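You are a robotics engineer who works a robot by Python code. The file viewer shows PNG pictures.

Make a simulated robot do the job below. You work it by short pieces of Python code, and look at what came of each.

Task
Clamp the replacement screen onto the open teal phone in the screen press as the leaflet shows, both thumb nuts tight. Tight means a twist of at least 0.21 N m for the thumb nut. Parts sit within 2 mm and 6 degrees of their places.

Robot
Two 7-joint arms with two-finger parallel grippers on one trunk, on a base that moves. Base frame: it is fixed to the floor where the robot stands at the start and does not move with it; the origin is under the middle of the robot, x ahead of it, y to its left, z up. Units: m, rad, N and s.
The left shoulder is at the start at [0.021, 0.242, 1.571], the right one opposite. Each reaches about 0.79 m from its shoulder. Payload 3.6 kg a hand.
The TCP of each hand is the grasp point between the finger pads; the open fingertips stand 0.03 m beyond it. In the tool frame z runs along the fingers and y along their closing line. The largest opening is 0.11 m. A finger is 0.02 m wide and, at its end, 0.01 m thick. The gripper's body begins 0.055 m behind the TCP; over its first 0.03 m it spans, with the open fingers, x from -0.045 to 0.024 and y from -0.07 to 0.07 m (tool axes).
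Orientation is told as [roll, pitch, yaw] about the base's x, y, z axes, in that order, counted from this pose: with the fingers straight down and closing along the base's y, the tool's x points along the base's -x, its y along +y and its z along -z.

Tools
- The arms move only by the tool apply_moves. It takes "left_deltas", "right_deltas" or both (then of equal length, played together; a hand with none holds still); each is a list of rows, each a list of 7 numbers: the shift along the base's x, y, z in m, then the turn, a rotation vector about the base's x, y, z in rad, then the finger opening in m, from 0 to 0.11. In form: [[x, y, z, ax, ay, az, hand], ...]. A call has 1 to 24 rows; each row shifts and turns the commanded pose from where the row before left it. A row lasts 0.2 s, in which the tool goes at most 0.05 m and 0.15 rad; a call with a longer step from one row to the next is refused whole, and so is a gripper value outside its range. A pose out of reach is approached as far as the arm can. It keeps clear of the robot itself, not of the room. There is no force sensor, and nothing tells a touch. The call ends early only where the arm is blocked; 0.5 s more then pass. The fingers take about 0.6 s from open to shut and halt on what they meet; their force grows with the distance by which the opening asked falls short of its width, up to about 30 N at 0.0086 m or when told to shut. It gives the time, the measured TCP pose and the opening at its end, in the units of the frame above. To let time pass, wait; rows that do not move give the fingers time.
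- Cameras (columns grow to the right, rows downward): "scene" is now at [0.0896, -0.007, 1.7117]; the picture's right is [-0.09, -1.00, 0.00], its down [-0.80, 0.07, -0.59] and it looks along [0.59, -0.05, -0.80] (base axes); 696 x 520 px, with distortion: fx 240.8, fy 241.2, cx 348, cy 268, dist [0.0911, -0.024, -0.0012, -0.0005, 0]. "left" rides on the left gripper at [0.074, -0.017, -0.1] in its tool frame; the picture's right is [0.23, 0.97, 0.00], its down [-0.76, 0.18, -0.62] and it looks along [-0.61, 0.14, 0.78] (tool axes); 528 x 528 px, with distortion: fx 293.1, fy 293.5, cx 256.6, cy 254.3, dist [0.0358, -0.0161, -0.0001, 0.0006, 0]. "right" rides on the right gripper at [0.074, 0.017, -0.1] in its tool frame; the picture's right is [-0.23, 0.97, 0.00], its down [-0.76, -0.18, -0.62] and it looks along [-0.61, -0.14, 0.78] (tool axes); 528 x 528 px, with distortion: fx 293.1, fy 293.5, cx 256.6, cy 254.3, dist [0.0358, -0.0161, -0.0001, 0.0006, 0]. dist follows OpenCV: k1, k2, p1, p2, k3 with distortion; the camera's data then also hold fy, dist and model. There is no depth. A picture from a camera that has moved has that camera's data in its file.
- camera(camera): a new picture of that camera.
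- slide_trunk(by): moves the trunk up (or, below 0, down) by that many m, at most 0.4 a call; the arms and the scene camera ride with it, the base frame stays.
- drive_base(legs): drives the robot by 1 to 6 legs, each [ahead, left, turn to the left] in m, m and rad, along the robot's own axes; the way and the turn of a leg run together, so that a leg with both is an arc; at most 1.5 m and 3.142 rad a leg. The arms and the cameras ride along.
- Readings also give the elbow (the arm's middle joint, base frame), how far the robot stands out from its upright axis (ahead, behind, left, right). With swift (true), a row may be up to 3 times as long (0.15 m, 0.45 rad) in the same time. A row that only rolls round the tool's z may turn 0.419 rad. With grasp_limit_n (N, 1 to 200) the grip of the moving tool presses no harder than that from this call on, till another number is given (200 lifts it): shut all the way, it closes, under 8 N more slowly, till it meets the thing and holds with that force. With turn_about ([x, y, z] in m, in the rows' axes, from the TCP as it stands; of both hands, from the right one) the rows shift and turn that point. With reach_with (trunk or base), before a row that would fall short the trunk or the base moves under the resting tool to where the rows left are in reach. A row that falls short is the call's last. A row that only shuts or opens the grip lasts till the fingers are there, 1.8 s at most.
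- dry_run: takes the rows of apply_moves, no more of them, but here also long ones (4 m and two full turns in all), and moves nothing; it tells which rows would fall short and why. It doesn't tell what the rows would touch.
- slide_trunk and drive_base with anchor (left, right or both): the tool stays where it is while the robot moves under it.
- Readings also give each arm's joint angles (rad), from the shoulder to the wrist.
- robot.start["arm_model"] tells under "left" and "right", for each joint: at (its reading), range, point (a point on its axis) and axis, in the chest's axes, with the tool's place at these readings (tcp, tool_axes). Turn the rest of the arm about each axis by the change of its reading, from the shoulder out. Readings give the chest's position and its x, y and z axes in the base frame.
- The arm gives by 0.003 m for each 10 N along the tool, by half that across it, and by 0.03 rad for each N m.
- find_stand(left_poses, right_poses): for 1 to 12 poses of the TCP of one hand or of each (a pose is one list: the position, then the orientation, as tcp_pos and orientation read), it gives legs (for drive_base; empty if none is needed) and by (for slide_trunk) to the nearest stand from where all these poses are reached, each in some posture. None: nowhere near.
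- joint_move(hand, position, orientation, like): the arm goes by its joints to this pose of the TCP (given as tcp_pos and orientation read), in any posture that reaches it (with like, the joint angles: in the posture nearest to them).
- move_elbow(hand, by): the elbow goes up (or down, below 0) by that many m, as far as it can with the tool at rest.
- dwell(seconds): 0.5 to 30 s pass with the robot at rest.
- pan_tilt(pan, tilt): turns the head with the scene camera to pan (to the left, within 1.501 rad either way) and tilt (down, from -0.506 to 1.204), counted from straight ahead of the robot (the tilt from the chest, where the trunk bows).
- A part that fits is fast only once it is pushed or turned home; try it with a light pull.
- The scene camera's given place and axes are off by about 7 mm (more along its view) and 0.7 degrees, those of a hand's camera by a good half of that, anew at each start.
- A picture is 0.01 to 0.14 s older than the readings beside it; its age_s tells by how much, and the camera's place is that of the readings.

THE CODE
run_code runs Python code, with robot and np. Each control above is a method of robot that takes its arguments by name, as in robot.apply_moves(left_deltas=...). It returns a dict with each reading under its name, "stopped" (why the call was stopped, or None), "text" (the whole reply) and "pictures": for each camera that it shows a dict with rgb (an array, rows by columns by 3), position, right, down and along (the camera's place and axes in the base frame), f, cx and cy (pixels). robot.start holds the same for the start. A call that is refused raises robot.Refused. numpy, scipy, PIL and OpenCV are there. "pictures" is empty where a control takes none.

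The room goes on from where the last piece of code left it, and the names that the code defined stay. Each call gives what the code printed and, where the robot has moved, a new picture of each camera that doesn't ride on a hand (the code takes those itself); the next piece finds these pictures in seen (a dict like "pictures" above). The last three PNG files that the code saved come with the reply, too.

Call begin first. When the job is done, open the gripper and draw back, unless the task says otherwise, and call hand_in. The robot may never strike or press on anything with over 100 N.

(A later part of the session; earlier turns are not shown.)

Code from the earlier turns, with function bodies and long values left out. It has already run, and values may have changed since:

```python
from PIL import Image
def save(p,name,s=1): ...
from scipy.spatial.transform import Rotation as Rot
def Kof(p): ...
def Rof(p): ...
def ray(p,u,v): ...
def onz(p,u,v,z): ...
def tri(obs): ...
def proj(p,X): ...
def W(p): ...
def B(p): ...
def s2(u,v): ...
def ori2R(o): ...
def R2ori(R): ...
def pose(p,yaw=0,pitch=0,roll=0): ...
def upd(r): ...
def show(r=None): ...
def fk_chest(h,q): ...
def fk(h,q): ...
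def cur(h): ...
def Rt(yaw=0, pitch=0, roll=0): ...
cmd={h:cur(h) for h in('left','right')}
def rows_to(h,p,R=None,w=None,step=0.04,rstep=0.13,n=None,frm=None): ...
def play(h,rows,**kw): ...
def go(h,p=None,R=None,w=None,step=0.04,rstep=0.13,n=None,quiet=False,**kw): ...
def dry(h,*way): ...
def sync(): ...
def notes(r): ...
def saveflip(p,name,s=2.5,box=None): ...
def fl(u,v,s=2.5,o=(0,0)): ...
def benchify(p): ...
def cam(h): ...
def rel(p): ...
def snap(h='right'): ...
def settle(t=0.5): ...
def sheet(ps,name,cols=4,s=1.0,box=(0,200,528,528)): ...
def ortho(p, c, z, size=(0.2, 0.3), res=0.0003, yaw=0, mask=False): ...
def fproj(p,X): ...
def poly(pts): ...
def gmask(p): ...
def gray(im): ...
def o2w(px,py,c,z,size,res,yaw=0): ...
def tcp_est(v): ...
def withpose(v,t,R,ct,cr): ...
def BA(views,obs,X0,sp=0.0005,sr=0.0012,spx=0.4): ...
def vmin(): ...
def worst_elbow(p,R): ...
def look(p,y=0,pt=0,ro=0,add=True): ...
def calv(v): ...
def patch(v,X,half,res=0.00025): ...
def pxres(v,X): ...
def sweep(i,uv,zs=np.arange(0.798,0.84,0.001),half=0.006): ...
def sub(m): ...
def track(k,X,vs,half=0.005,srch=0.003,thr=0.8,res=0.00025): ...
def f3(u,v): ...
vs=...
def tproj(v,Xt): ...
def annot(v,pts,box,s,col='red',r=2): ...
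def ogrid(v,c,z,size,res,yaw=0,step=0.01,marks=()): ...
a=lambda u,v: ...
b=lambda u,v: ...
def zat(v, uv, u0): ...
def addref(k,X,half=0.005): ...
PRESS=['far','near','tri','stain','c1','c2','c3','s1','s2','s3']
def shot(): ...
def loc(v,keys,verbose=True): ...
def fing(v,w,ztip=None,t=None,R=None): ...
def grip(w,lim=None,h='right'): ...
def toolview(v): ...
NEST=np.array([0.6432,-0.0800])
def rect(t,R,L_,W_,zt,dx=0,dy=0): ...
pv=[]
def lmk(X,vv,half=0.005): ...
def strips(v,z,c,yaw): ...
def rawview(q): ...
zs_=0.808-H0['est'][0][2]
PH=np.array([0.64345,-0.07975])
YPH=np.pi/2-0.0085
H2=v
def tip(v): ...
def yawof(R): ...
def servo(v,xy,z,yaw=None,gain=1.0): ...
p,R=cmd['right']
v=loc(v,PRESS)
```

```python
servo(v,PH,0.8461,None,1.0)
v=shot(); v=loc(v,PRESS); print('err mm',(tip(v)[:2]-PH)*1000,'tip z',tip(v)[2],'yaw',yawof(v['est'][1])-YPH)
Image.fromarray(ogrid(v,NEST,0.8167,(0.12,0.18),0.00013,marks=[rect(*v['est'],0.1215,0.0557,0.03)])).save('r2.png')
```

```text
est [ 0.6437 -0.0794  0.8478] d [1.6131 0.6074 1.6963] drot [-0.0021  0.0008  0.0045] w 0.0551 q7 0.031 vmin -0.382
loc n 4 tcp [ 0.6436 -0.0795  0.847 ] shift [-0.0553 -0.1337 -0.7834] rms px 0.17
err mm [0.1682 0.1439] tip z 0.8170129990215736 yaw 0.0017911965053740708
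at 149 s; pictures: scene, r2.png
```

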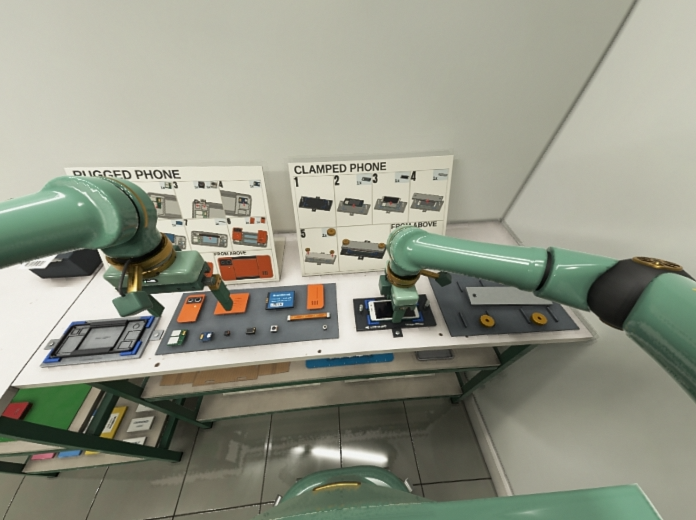

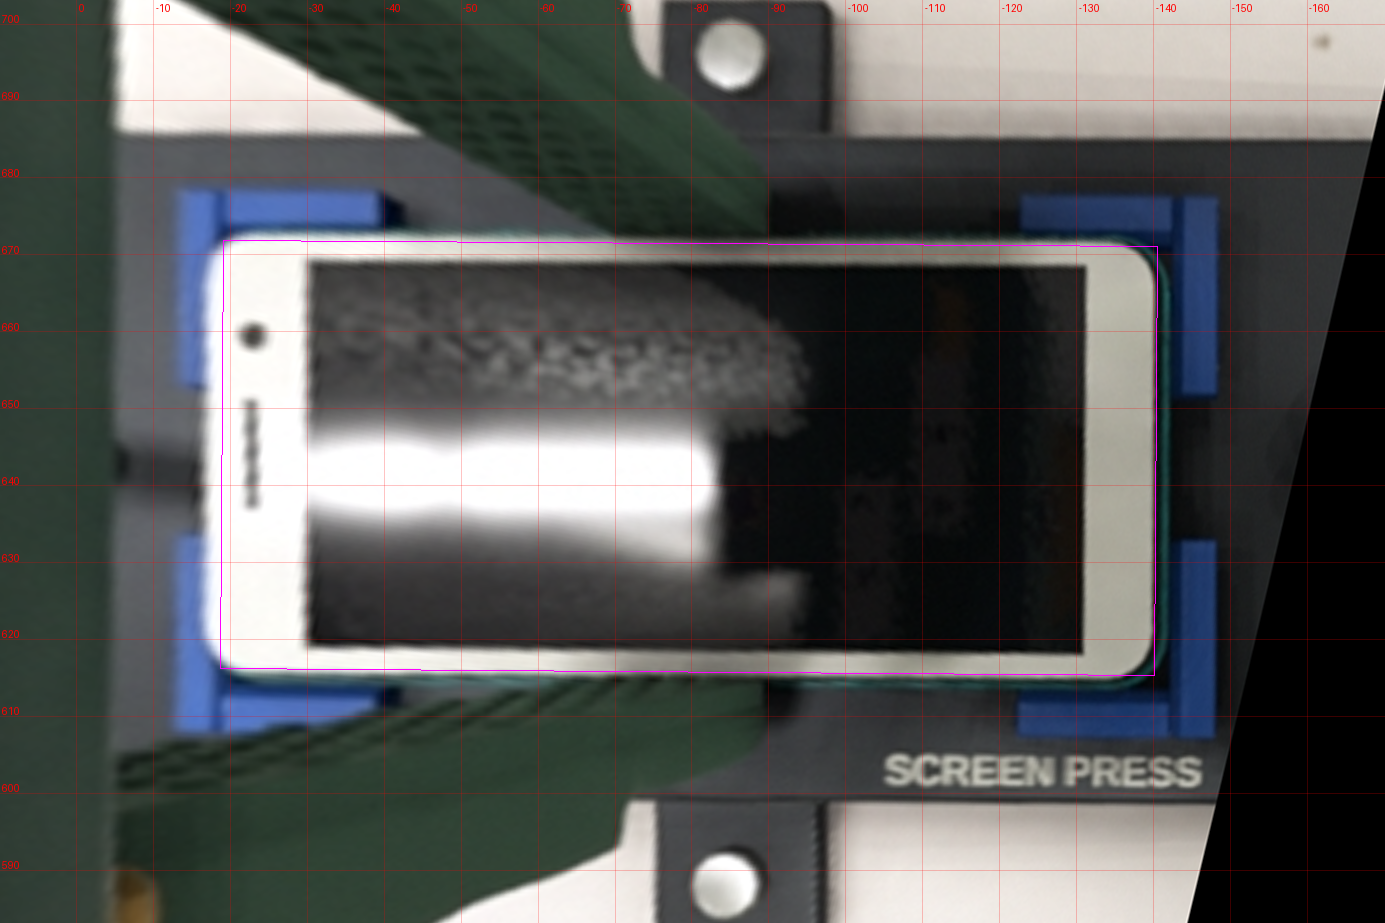

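```python
grip(0.064)
v=shot(); v=loc(v,PRESS)
go('right',[PH[0],PH[1],0.90],Rt(YPH),step=0.01,quiet=True)
sv=[]
go('right',w=0.11,quiet=True); sv.append(loc(shot(),PRESS))
go('right',[0.65,-0.08,0.90],Rt(0.2),quiet=True); sv.append(loc(shot(),PRESS))
go('right',[0.625,-0.08,0.885],Rt(0.2,-0.45),quiet=True); sv.append(loc(shot(),PRESS))
go('right',[0.70,-0.08,0.89],Rt(0.0,0.35),quiet=True); sv.append(loc(shot(),PRESS))
for X in ([0.6683,-0.0325,0.8182],[0.6193,-0.0322,0.8182],[0.6675,-0.1315,0.8182],[0.6185,-0.1311,0.8182],[0.659,-0.0255,0.8182]): print(lmk(X,sv,0.0025))
Image.fromarray(ogrid(sv[3],NEST,0.8175,(0.10,0.18),0.00013)).save('r.png'); saveflip(sv[2],'r2.png',4,(100,300,500,528))
```

```text
width 0.0641
est [ 0.6427 -0.0789  0.8458] d [ 0.6201  1.1234 -0.2871] drot [-0.0028  0.0013  0.0044] w 0.0641 q7 0.031 vmin -0.382
loc n 5 tcp [ 0.6432 -0.0793  0.8454] shift [ 0.4435 -0.432  -0.4225] rms px 0.19
est [ 0.6435 -0.0789  0.8992] d [ 0.0955  0.873  -0.7873] drot [-0.0025  0.0027  0.0017] w 0.1101 q7 0.12 vmin -0.39
loc n 9 tcp [ 0.6439 -0.0797  0.8995] shift [ 0.347  -0.8468  0.2504] rms px 0.16
est [ 0.6519 -0.0805  0.9004] d [ 1.8763 -0.465   0.3512] drot [ 0.0015  0.0007 -0.0029] w 0.1101 q7 1.44 vmin -0.386
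loc n 9 tcp [ 0.6518 -0.0803  0.9003] shift [-0.0505  0.1965 -0.0357] rms px 0.18
est [ 0.6266 -0.0813  0.8857] d [ 1.624  -1.2939  0.6606] drot [ 0.0057  0.0033 -0.0024] w 0.1101 q7 1.655 vmin -0.429
loc n 9 tcp [ 0.6265 -0.0808  0.8848] shift [-0.0853  0.5392 -0.8164] rms px 0.16
est [ 0.7017 -0.0799  0.8894] d [ 1.6599  0.0571 -0.55  ] drot [ 0.0055 -0.0004  0.0012] w 0.1101 q7 1.335 vmin -0.306
loc n 6 tcp [ 0.7022 -0.0799  0.8892] shift [ 0.5215  0.0273 -0.2018] rms px 0.27
(array([ 0.6683, -0.0326,  0.8179]), [0.0001, 0.0001, 0.0001, 0.0001])
(array([ 0.6193, -0.0322,  0.818 ]), [0.0001, 0.0, 0.0, 0.0001])
(array([ 0.6675, -0.1315,  0.8179]), [0.0001, 0.0001, 0.0001, 0.0001])
(array([ 0.6185, -0.131 ,  0.8181]), [0.0001, 0.0001, 0.0002, 0.0])
(array([ 0.659 , -0.0256,  0.818 ]), [0.0001, 0.0001, 0.0001, 0.0])
at 161 s; pictures: scene, r.png, r2.png
```

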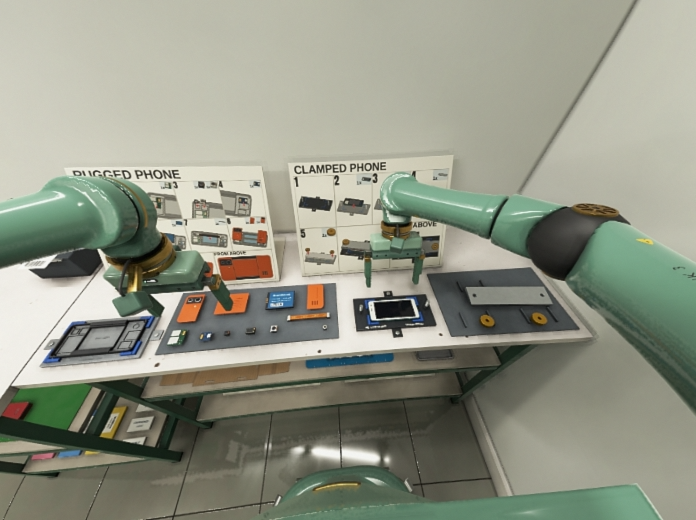

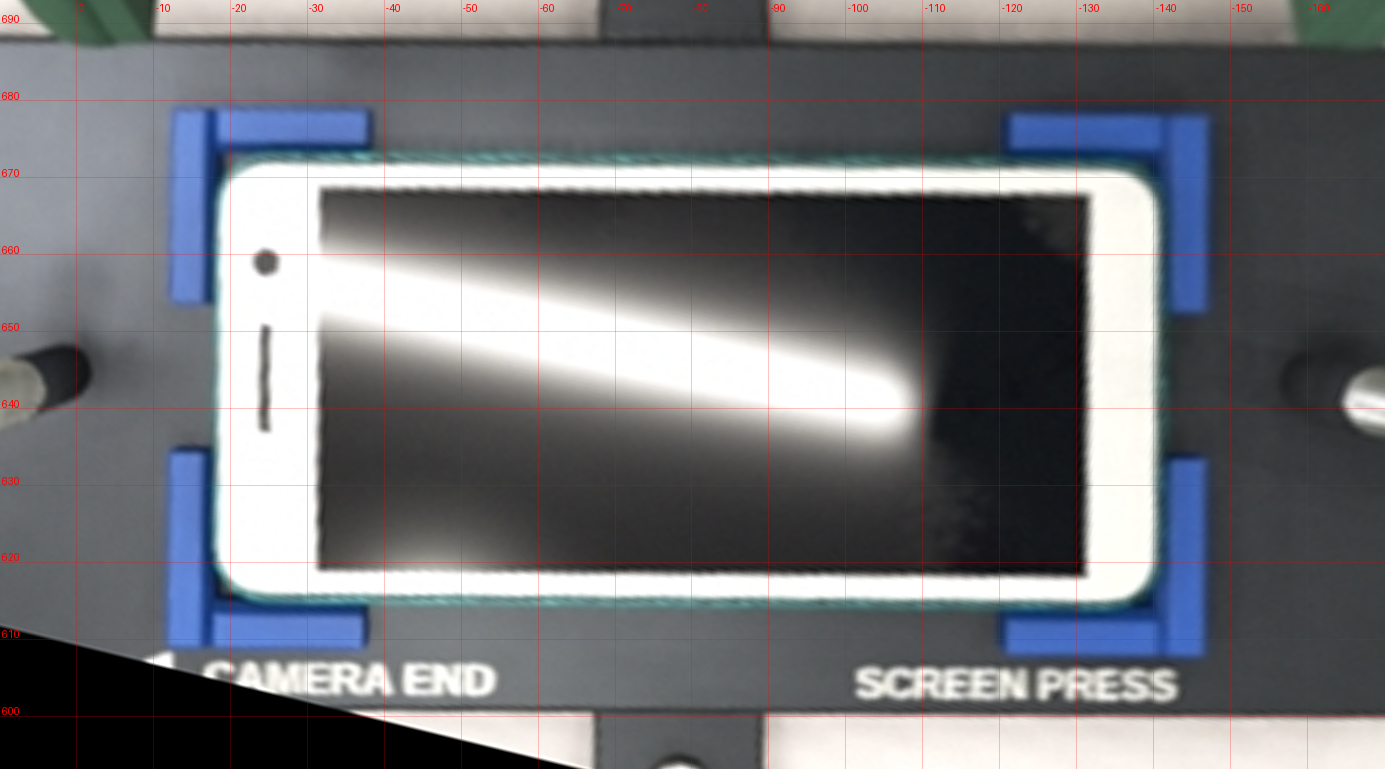

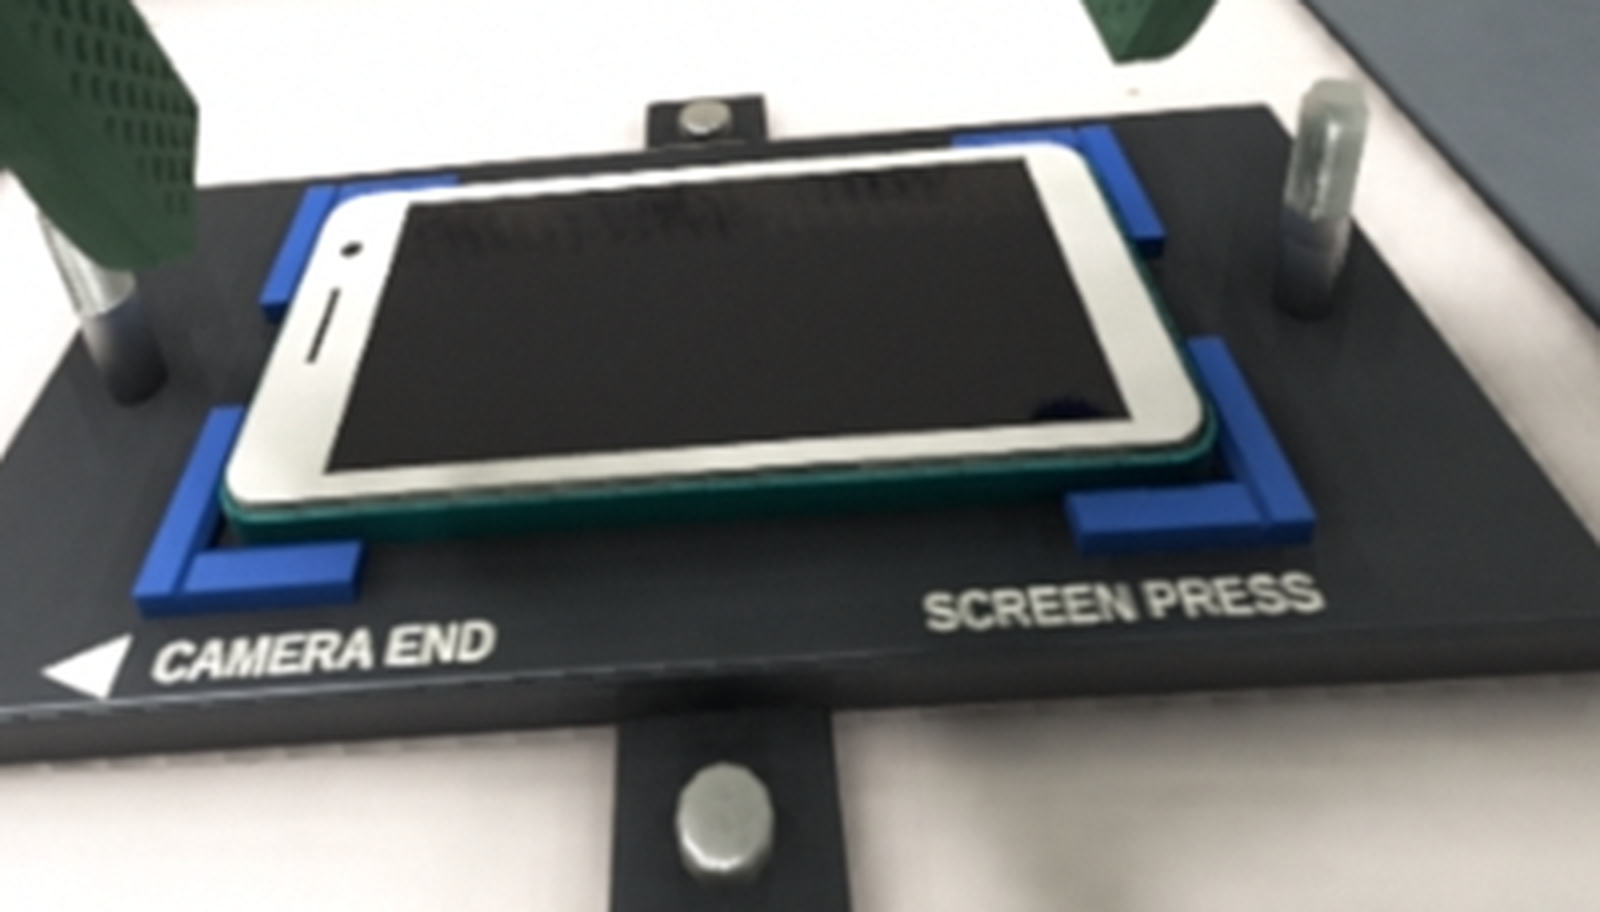

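```python
allp=pv+sv
ims=[np.hstack([ogrid(v,(0.643,c),0.847,(0.024,0.024),0.0001,step=0.002) for v in (pv[0],pv[1],pv[2],sv[2],sv[3],vs[9])]) for c in (0.004,-0.164)]
Image.fromarray(np.vstack(ims)).save('r3.png')
h1=np.array([0.6659,-0.2987,0.8206]);h2=np.array([0.6535,-0.4658,0.821])
BC=(h1+h2)/2; ax=(h1-h2)/np.linalg.norm(h1-h2); YBAR=np.arctan2(ax[1],ax[0])
RBAR=Rot.from_rotvec(np.array([np.cos(YBAR),np.sin(YBAR),0])*-0.134).as_matrix()@Rt(YBAR); print(RBAR[:,2],YBAR)
GB=BC-ax*0.006-RBAR[:,2]*(0.03-0.0072); print(GB, worst_elbow(GB,RBAR),worst_elbow(GB+[0,0,0.05],RBAR))
go('right',[0.67,-0.15,0.92],Rt(0.6),quiet=True)
go('right',[0.66,-0.30,0.91],RBAR,w=0.058,quiet=True)
go('right',GB-RBAR[:,2]*0.03,RBAR,step=0.02)
v=shot(); BV=v
Image.fromarray(ogrid(v,(0.655,-0.39),0.8115,(0.12,0.2),0.00014,marks=fing(v,v['w'],t=v['est'][0]+v['est'][1][:,2]*0.03))).save('r.png'); saveflip(v,'r2.png',3,(0,200,528,528))
```

```text
[ 0.1332 -0.0099 -0.991 ] 1.4967250285844371
[ 0.6562 -0.388   0.8434] (np.float64(-0.5063752396650791), np.float64(0.48490616597850933)) (np.float64(-0.5150274889839501), np.float64(0.46781733326239844))
right at [ 0.6535 -0.3885  0.8718] err [ 1.2405 -0.747  -1.341 ] rot err [0.0044 0.0047 0.0023] w 0.058 elbow [ 0.3585 -0.4446  1.1442] ok True
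est [ 0.653  -0.388   0.8732] d [ 0.7571 -0.2569  0.0233] drot [0.0025 0.0038 0.0026] w 0.058 q7 -0.773 vmin -0.509
at 166 s; pictures: scene, r3.png, r.png, r2.png
```

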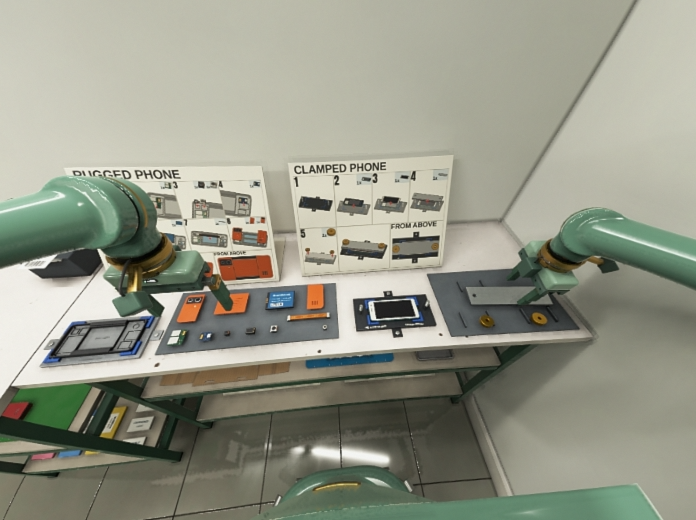

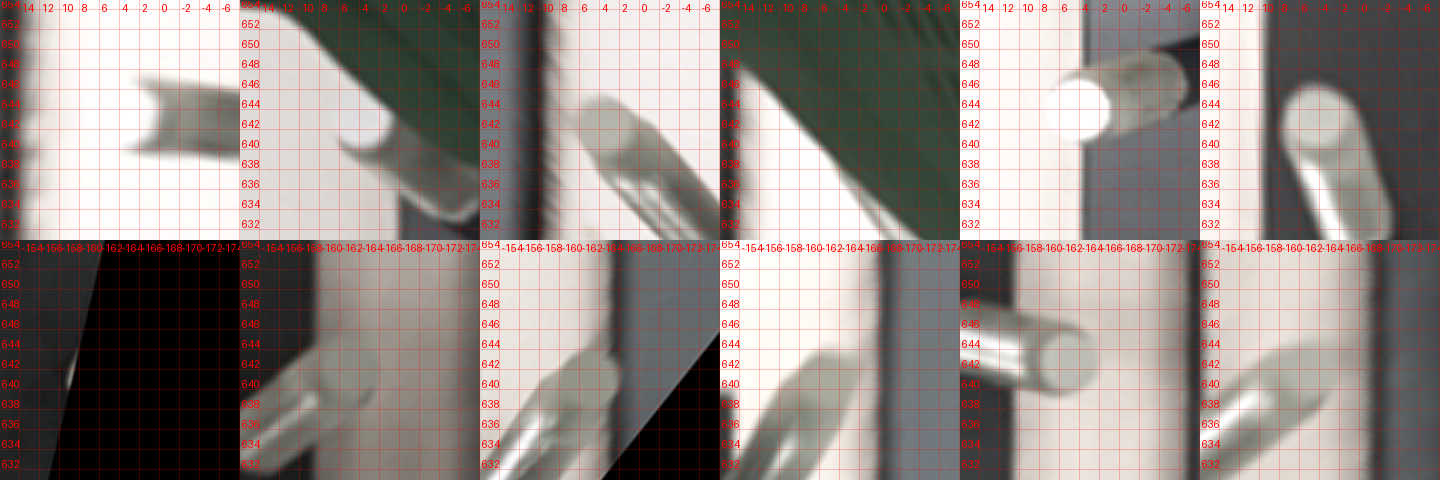

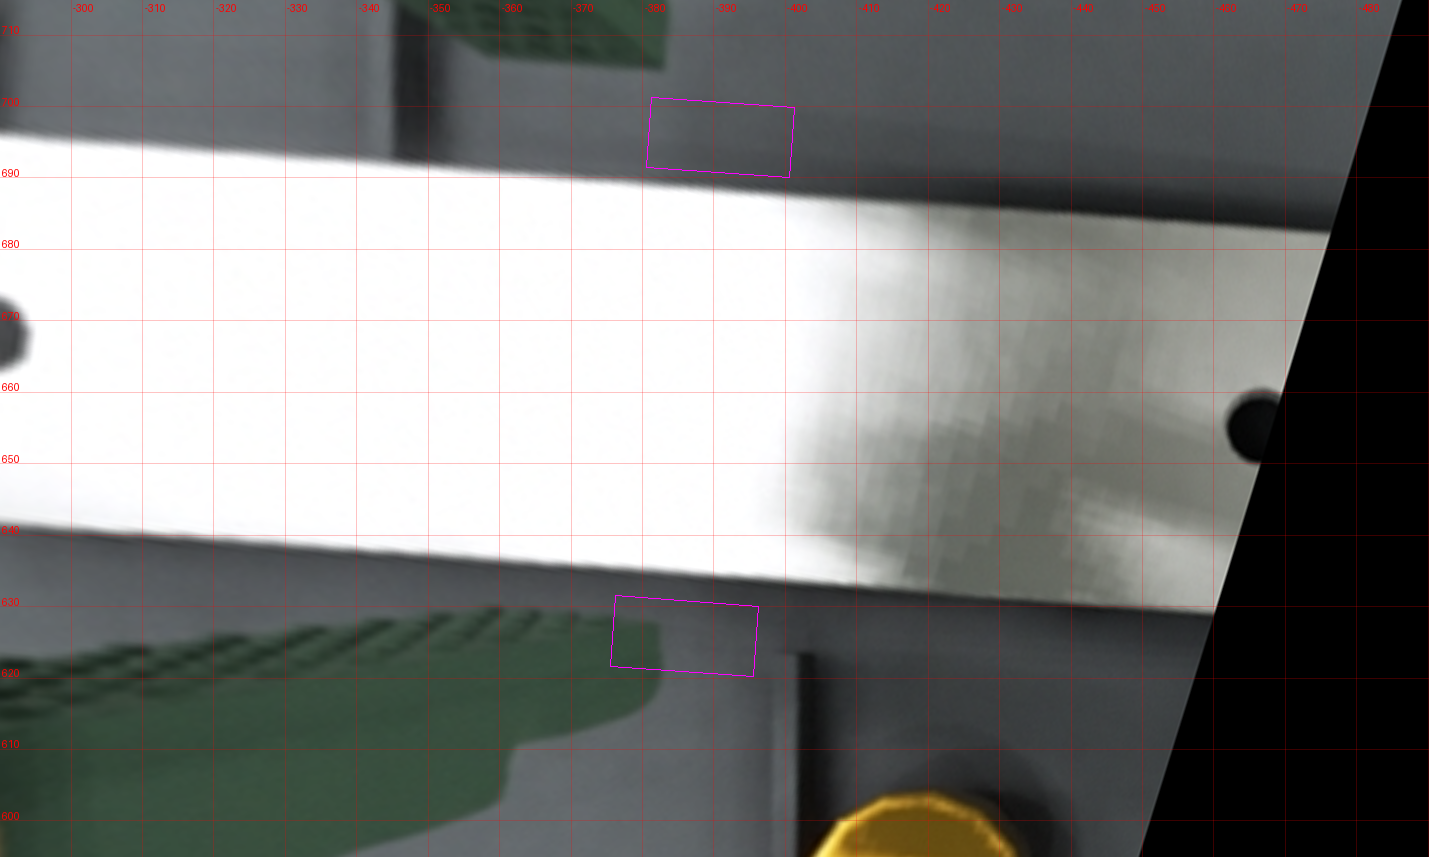

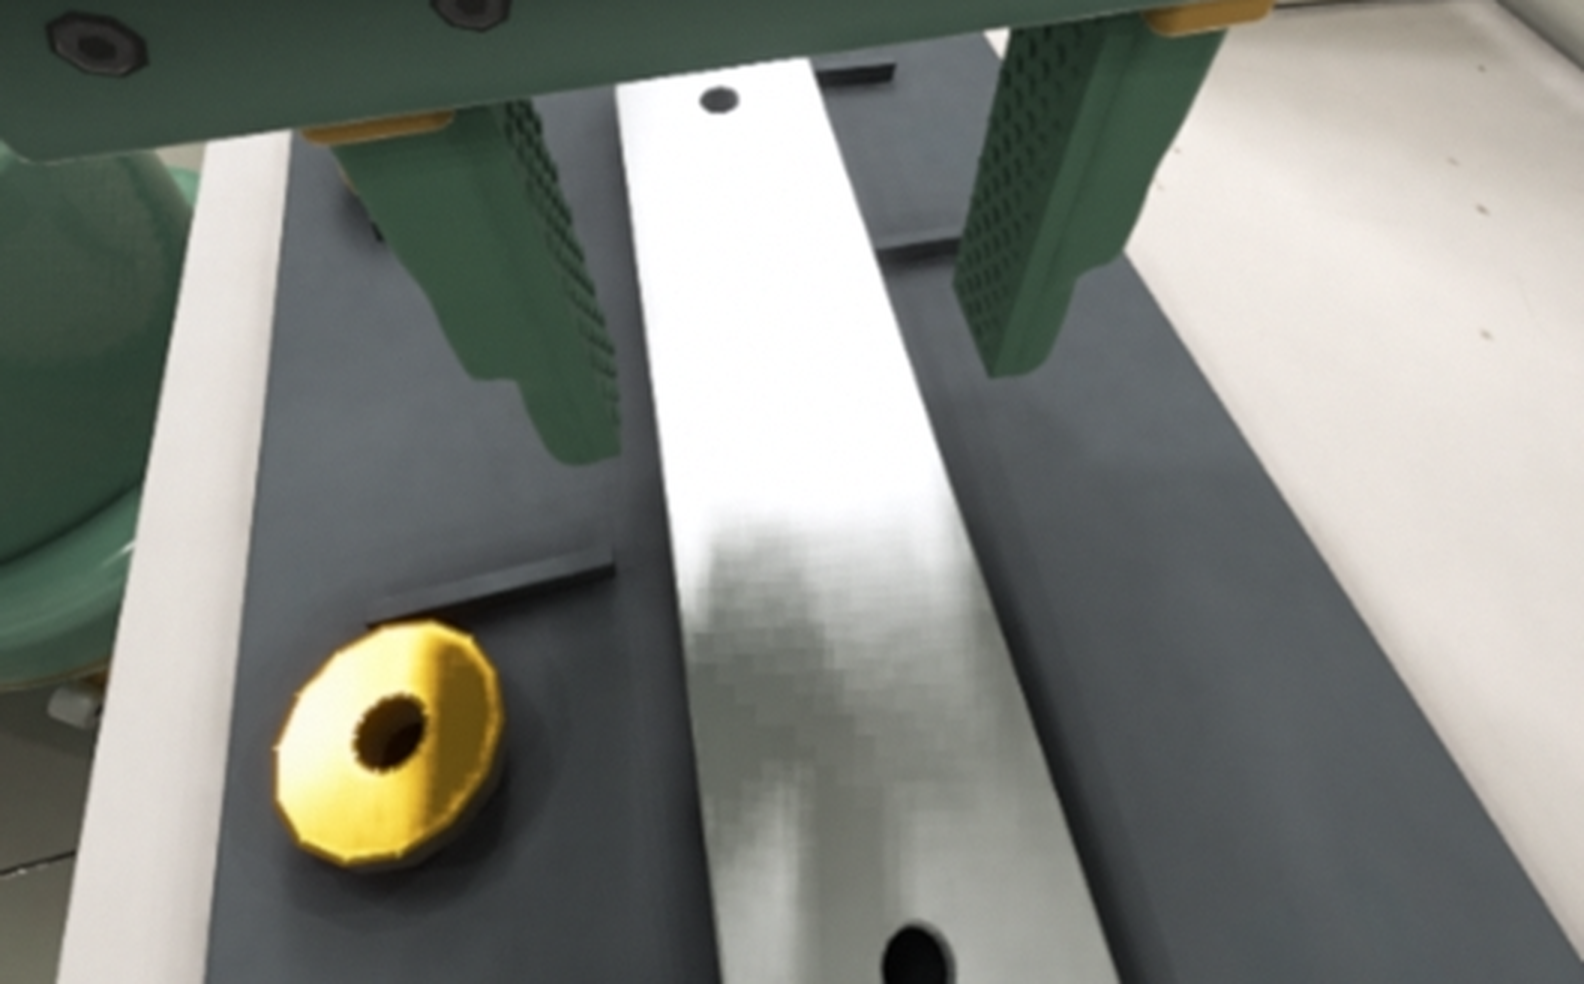

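```python
def ob(v,px,py,c,z,size,res): return (v,*fproj(v,o2w(px,py,c,z,size,res))[0])
A_=((0.643,0.004),0.847,(0.024,0.024),0.0001);B_=((0.643,-0.164),0.847,(0.024,0.024),0.0001)
SL,e1=tri([ob(pv[2],125,124,*A_),ob(sv[3],119,110,*A_),ob(vs[9],116,118,*A_)])
SR,e2=tri([ob(pv[1],105,132,*B_),ob(pv[2],106,144,*B_),ob(sv[3],108,124,*B_)])
print(SL,e1,SR,e2,np.linalg.norm(SL-SR))
go('right',GB-[0.0005,0,0],RBAR,step=0.005)
v=shot()
grip(0.0,30)
v=shot(); K0=v
go('right',GB+[0,0,0.012],step=0.003)
go('right',GB+[0,0,0.04],step=0.01)
go('right',GB+[0,0,0.045],Rt(YBAR),rstep=0.04)
v=shot(); K1=v
Image.fromarray(np.hstack([ogrid(toolview(g),(-0.01,0),-0.0228,(0.17,0.09),0.00014) for g in (K0,K1)])).save('r.png'); saveflip(v,'r2.png',3,(0,200,528,528))
```

```text
[0.6438 0.0046 0.846 ] [0.0, 0.0001, 0.0] [ 0.6423 -0.1637  0.8455] [0.0003, 0.0002, 0.0001] 0.16823734963945838
right at [ 0.6575 -0.3913  0.8425] err [ 1.7409 -3.2434 -0.9099] rot err [0.0024 0.0048 0.0023] w 0.058 elbow [ 0.3652 -0.4349  1.1287] ok True
est [ 0.6566 -0.3898  0.8428] d [ 0.8932 -1.7419 -0.6218] drot [0.0034 0.0043 0.0025] w 0.058 q7 -0.824 vmin -0.503
width 0.0497
est [ 0.6572 -0.3893  0.8427] d [ 1.4766 -1.2677 -0.6796] drot [0.0033 0.0046 0.0023] w 0.0497 q7 -0.824 vmin -0.503
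right at [ 0.6589 -0.389   0.8548] err [ 2.6736 -0.9923 -0.6099] rot err [0.0024 0.0048 0.0023] w 0.0497 elbow [ 0.3643 -0.4387  1.1364] ok True
right at [ 0.6582 -0.3901  0.8829] err [ 1.9572 -2.1178 -0.5099] rot err [0.0024 0.0058 0.0023] w 0.0497 elbow [ 0.3607 -0.4464  1.1446] ok True
right at [ 0.6585 -0.3896  0.8884] err [ 2.2516 -1.5855 -0.0099] rot err [-0.0037  0.0043  0.0003] w 0.0497 elbow [ 0.3809 -0.4343  1.1439] ok True
est [ 0.6581 -0.3882  0.8886] d [ 1.8828 -0.1787  0.2112] drot [-0.0023  0.0022  0.0022] w 0.0497 q7 -0.742 vmin -0.501
at 175 s; pictures: scene, r.png, r2.png
```

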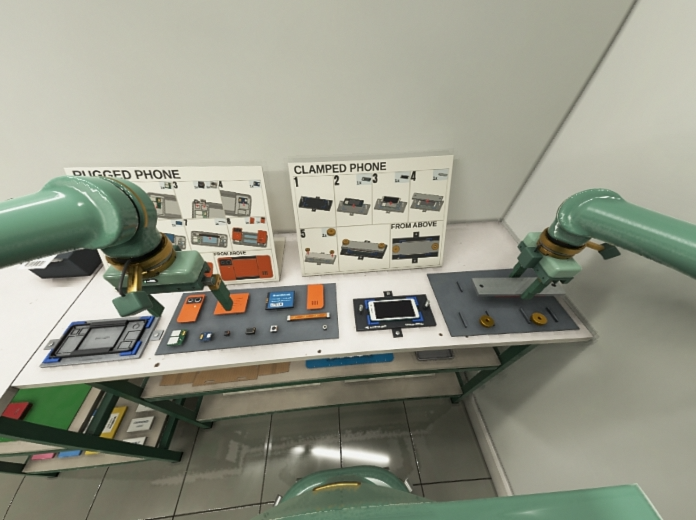

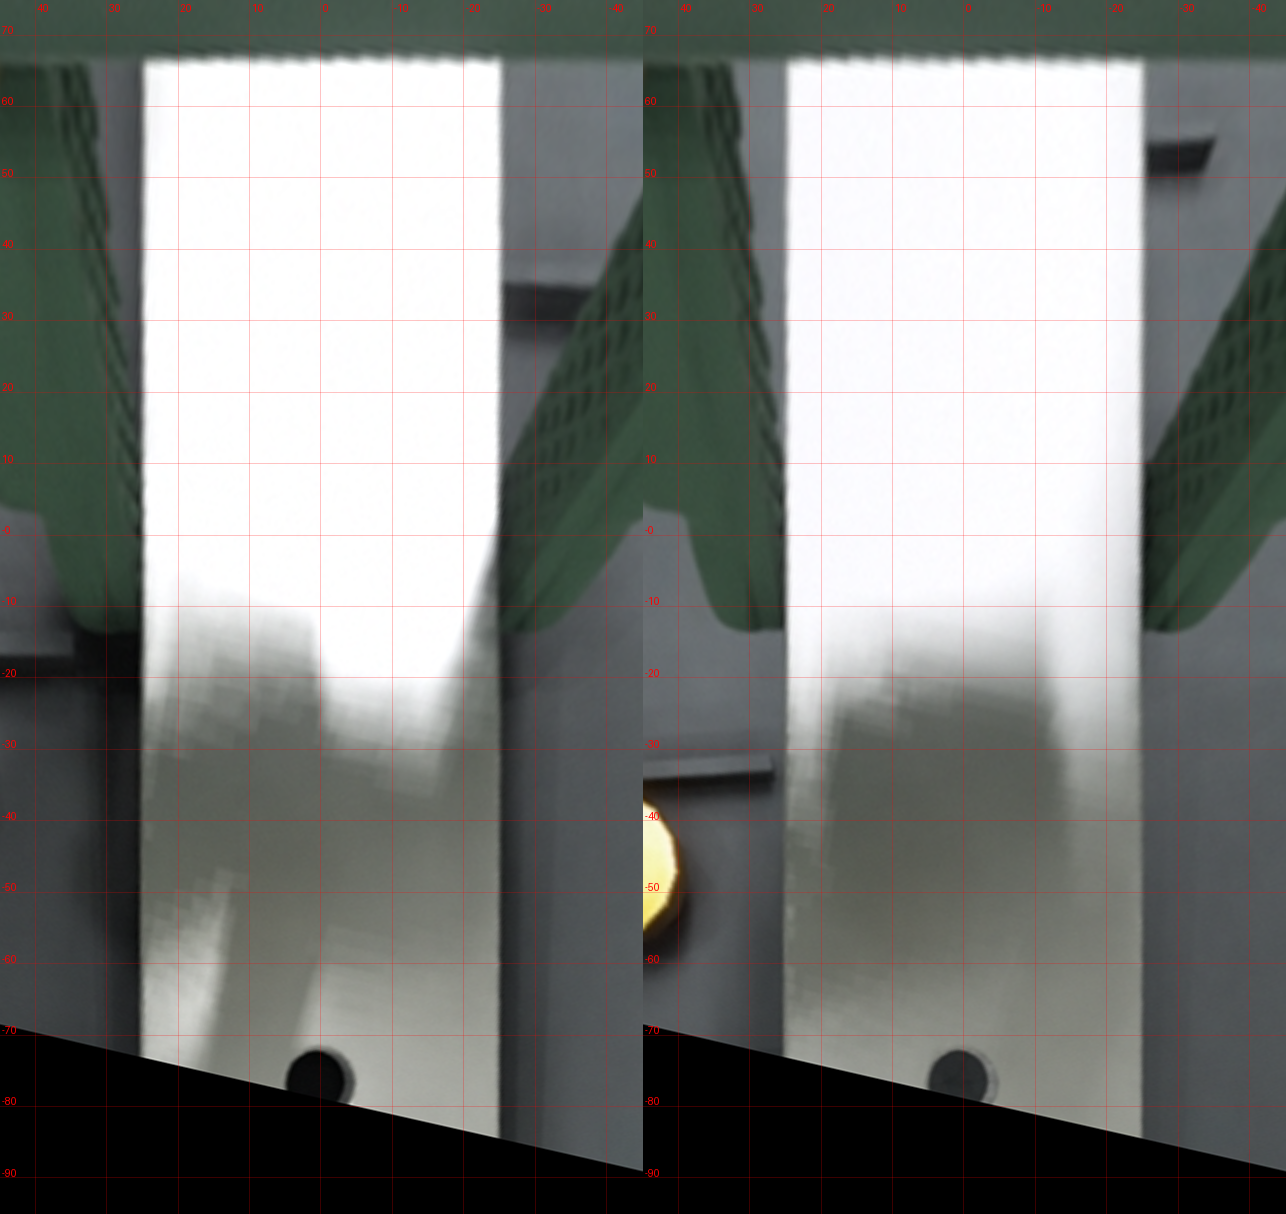

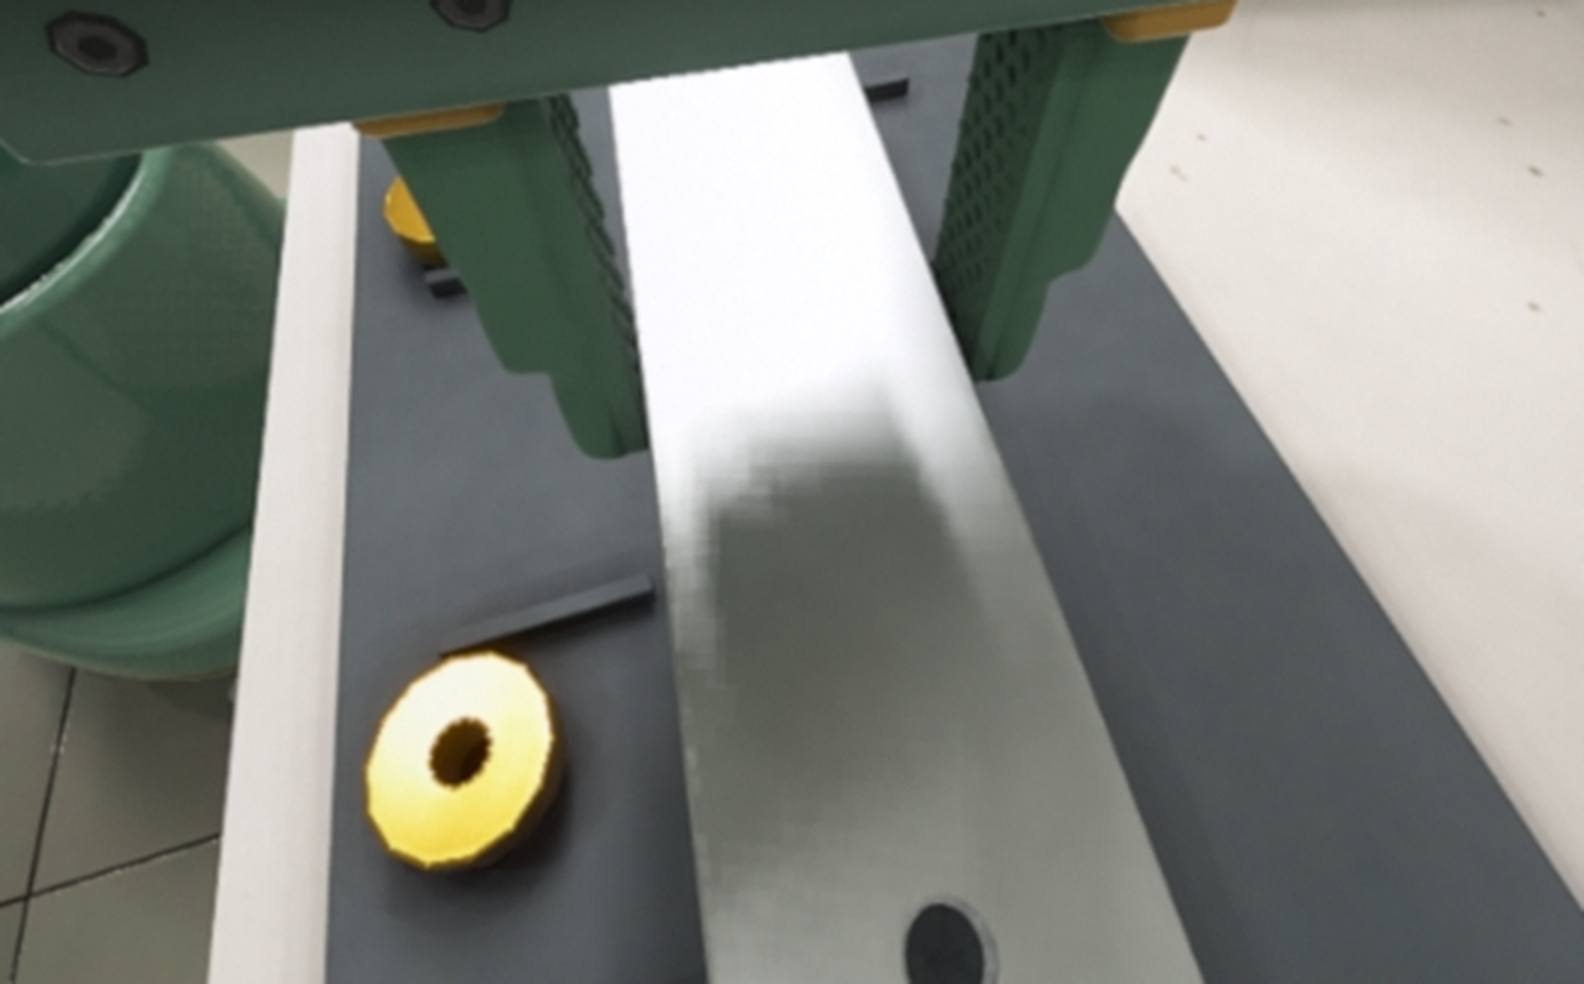

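```python
SL=np.array([0.6439,0.0044,0.8458]); SR=np.array([0.6424,-0.1637,0.8458]); YST=np.pi/2-0.0089
TB=SR[:2]+0.0766*np.array([np.cos(YST),np.sin(YST)]); print(TB)
go('right',[0.655,-0.37,0.90],step=0.015,quiet=True)
go('right',[TB[0]-0.001,TB[1],0.90],Rt(YST),step=0.016)
go('right',[TB[0]-0.001,TB[1],0.8815],step=0.006)
def rep(v,T,Y): print('err mm',(tip(v)[:2]-T)*1000,'tcp z',round(v['est'][0][2],4),'yaw',round(yawof(v['est'][1])-Y,4))
v=loc(shot(),PRESS); rep(v,TB,YST)
Image.fromarray(ogrid(v,(0.643,-0.12),0.846,(0.1,0.12),0.0001,marks=[SR])).save('r.png'); saveflip(v,'r2.png',3,(0,200,528,528))
```

```text
[ 0.6431 -0.0871]
right at [ 0.6447 -0.0877  0.8995] err [ 2.5733 -0.6018 -0.5   ] rot err [-0.002   0.003  -0.0009] w 0.0497 elbow [ 0.4887 -0.3289  1.113 ] ok True
right at [ 0.645  -0.0869  0.8814] err [ 2.9677  0.2133 -0.1   ] rot err [ 0.      0.003  -0.0009] w 0.0497 elbow [ 0.4829 -0.3237  1.1033] ok True
est [ 0.6445 -0.0865  0.8816] d [2.4063 0.6526 0.0684] drot [-0.0009  0.0031  0.0006] w 0.0497 q7 0.073 vmin -0.394
loc n 5 tcp [ 0.6445 -0.0874  0.8817] shift [-0.0087 -0.9972  0.1806] rms px 0.11
err mm [ 1.3027 -0.3757] tcp z 0.8817 yaw 0.0008
at 181 s; pictures: scene, r.png, r2.png
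```

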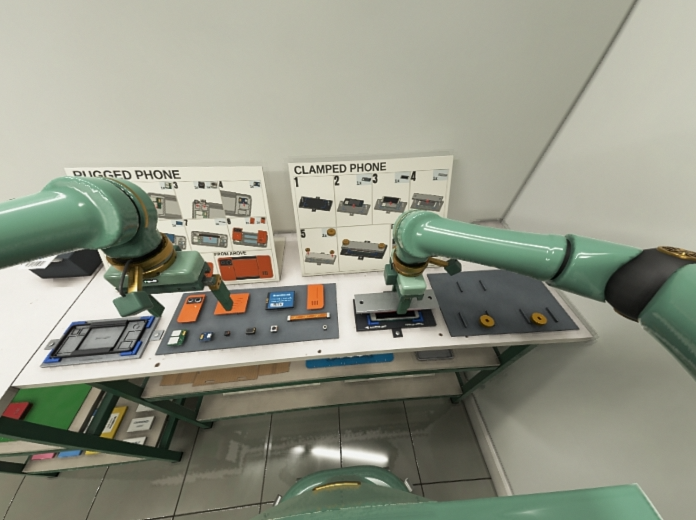

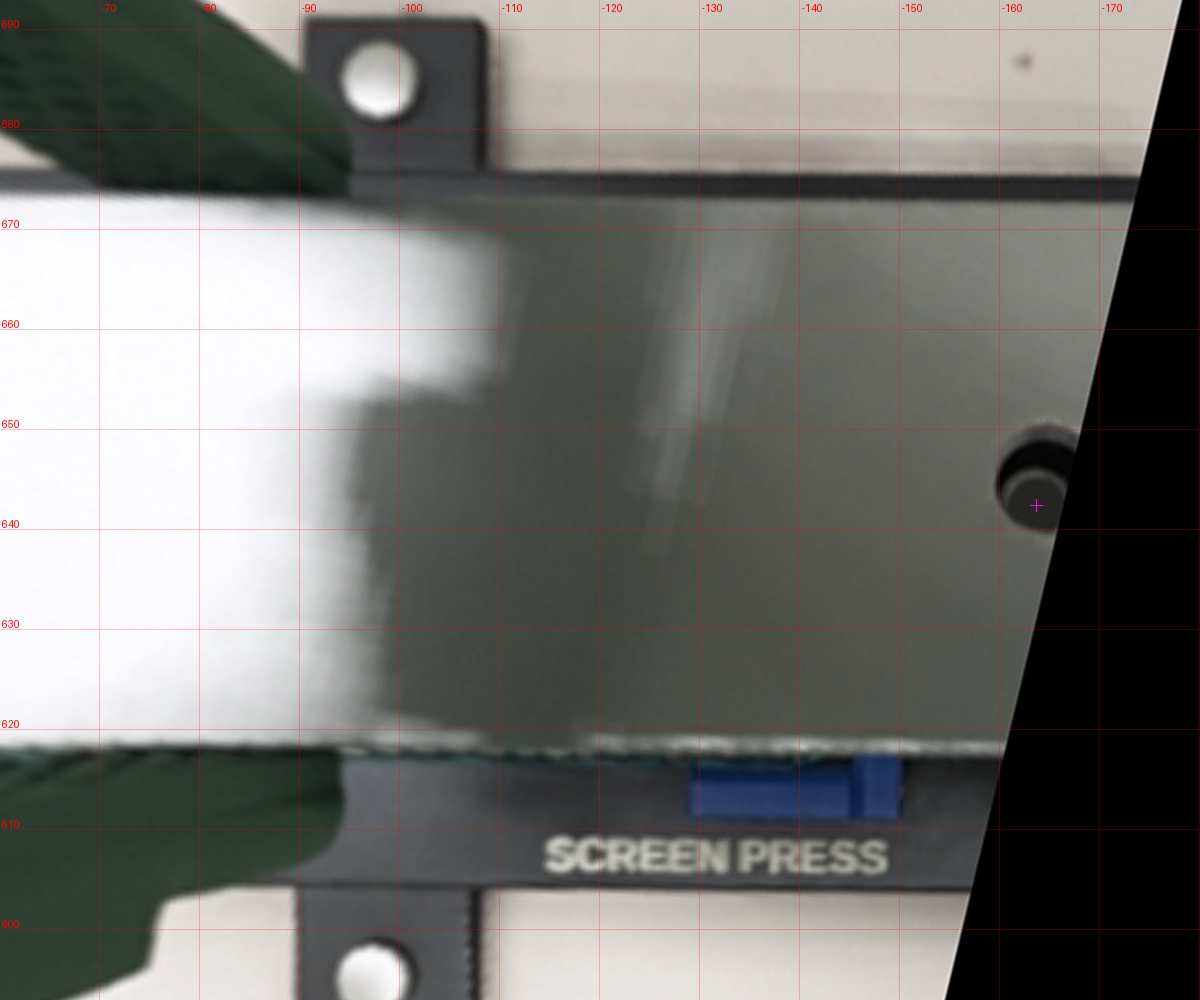

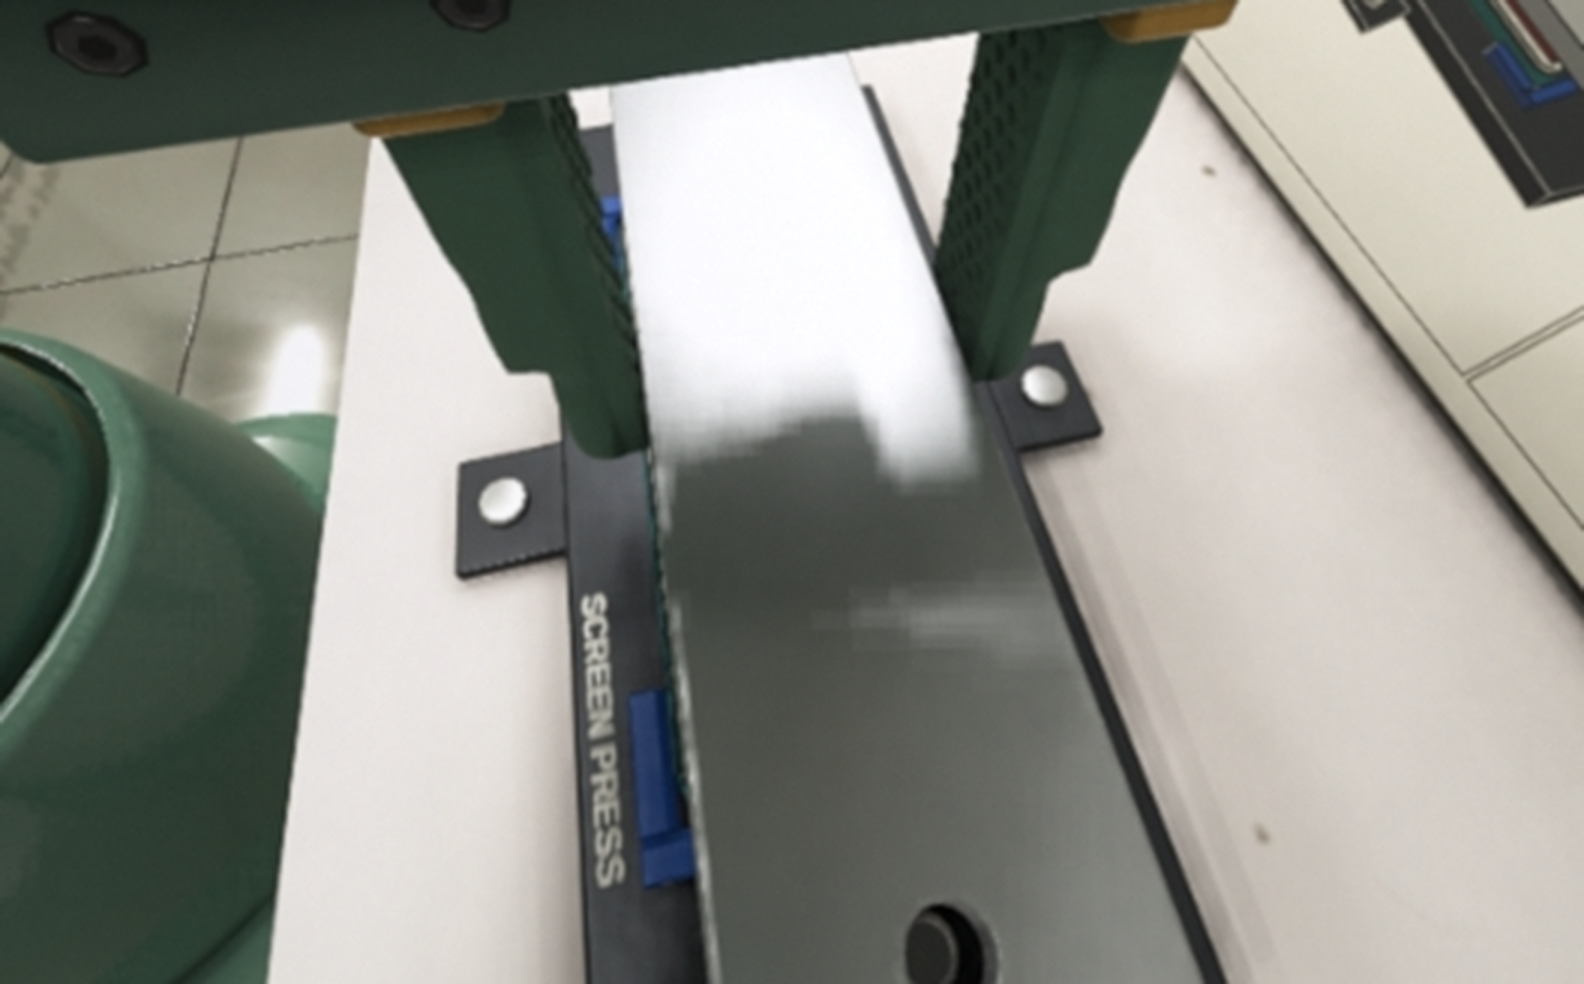

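```python
servo(v,TB,0.8795,YST,0.8); v=loc(shot(),PRESS); rep(v,TB,YST)
servo(v,TB,0.878,None,0.7); v=loc(shot(),PRESS); rep(v,TB,YST)
if np.linalg.norm(tip(v)[:2]-TB)<0.0006:
    p,R=cmd['right']; go('right',[p[0],p[1],0.871],step=0.0015,quiet=True); v=loc(shot(),PRESS); rep(v,TB,YST)
Image.fromarray(np.hstack([ogrid(toolview(g),(-0.01,0),-0.0228,(0.17,0.09),0.00014) for g in (K1,v)])).save('r.png')
```

```text
est [ 0.6436 -0.0866  0.8791] d [ 2.5893  0.2085 -0.3591] drot [-0.0003  0.0032  0.0012] w 0.0497 q7 0.072 vmin -0.394
loc n 5 tcp [ 0.6435 -0.0875  0.8791] shift [-0.1738 -0.9066 -0.078 ] rms px 0.1
err mm [ 0.2731 -0.4096] tcp z 0.8791 yaw 0.0008
est [ 0.6427 -0.0866  0.8777] d [ 1.8584 -0.0471 -0.3323] drot [-0.0009  0.0031  0.0011] w 0.0497 q7 0.072 vmin -0.394
loc n 5 tcp [ 0.643  -0.0874  0.8777] shift [ 0.2526 -0.8323  0.0433] rms px 0.13
err mm [-0.2159 -0.3232] tcp z 0.8777 yaw 0.0008
est [ 0.6423 -0.087   0.8698] d [ 1.465  -0.4647 -1.2146] drot [-0.0007  0.0023  0.0015] w 0.0497 q7 0.061 vmin -0.393
loc n 5 tcp [ 0.6426 -0.0875  0.8708] shift [ 0.3067 -0.5618  1.0293] rms px 0.15
err mm [-0.531  -0.4611] tcp z 0.8708 yaw 0.0009
at 185 s; pictures: scene, r.png
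```

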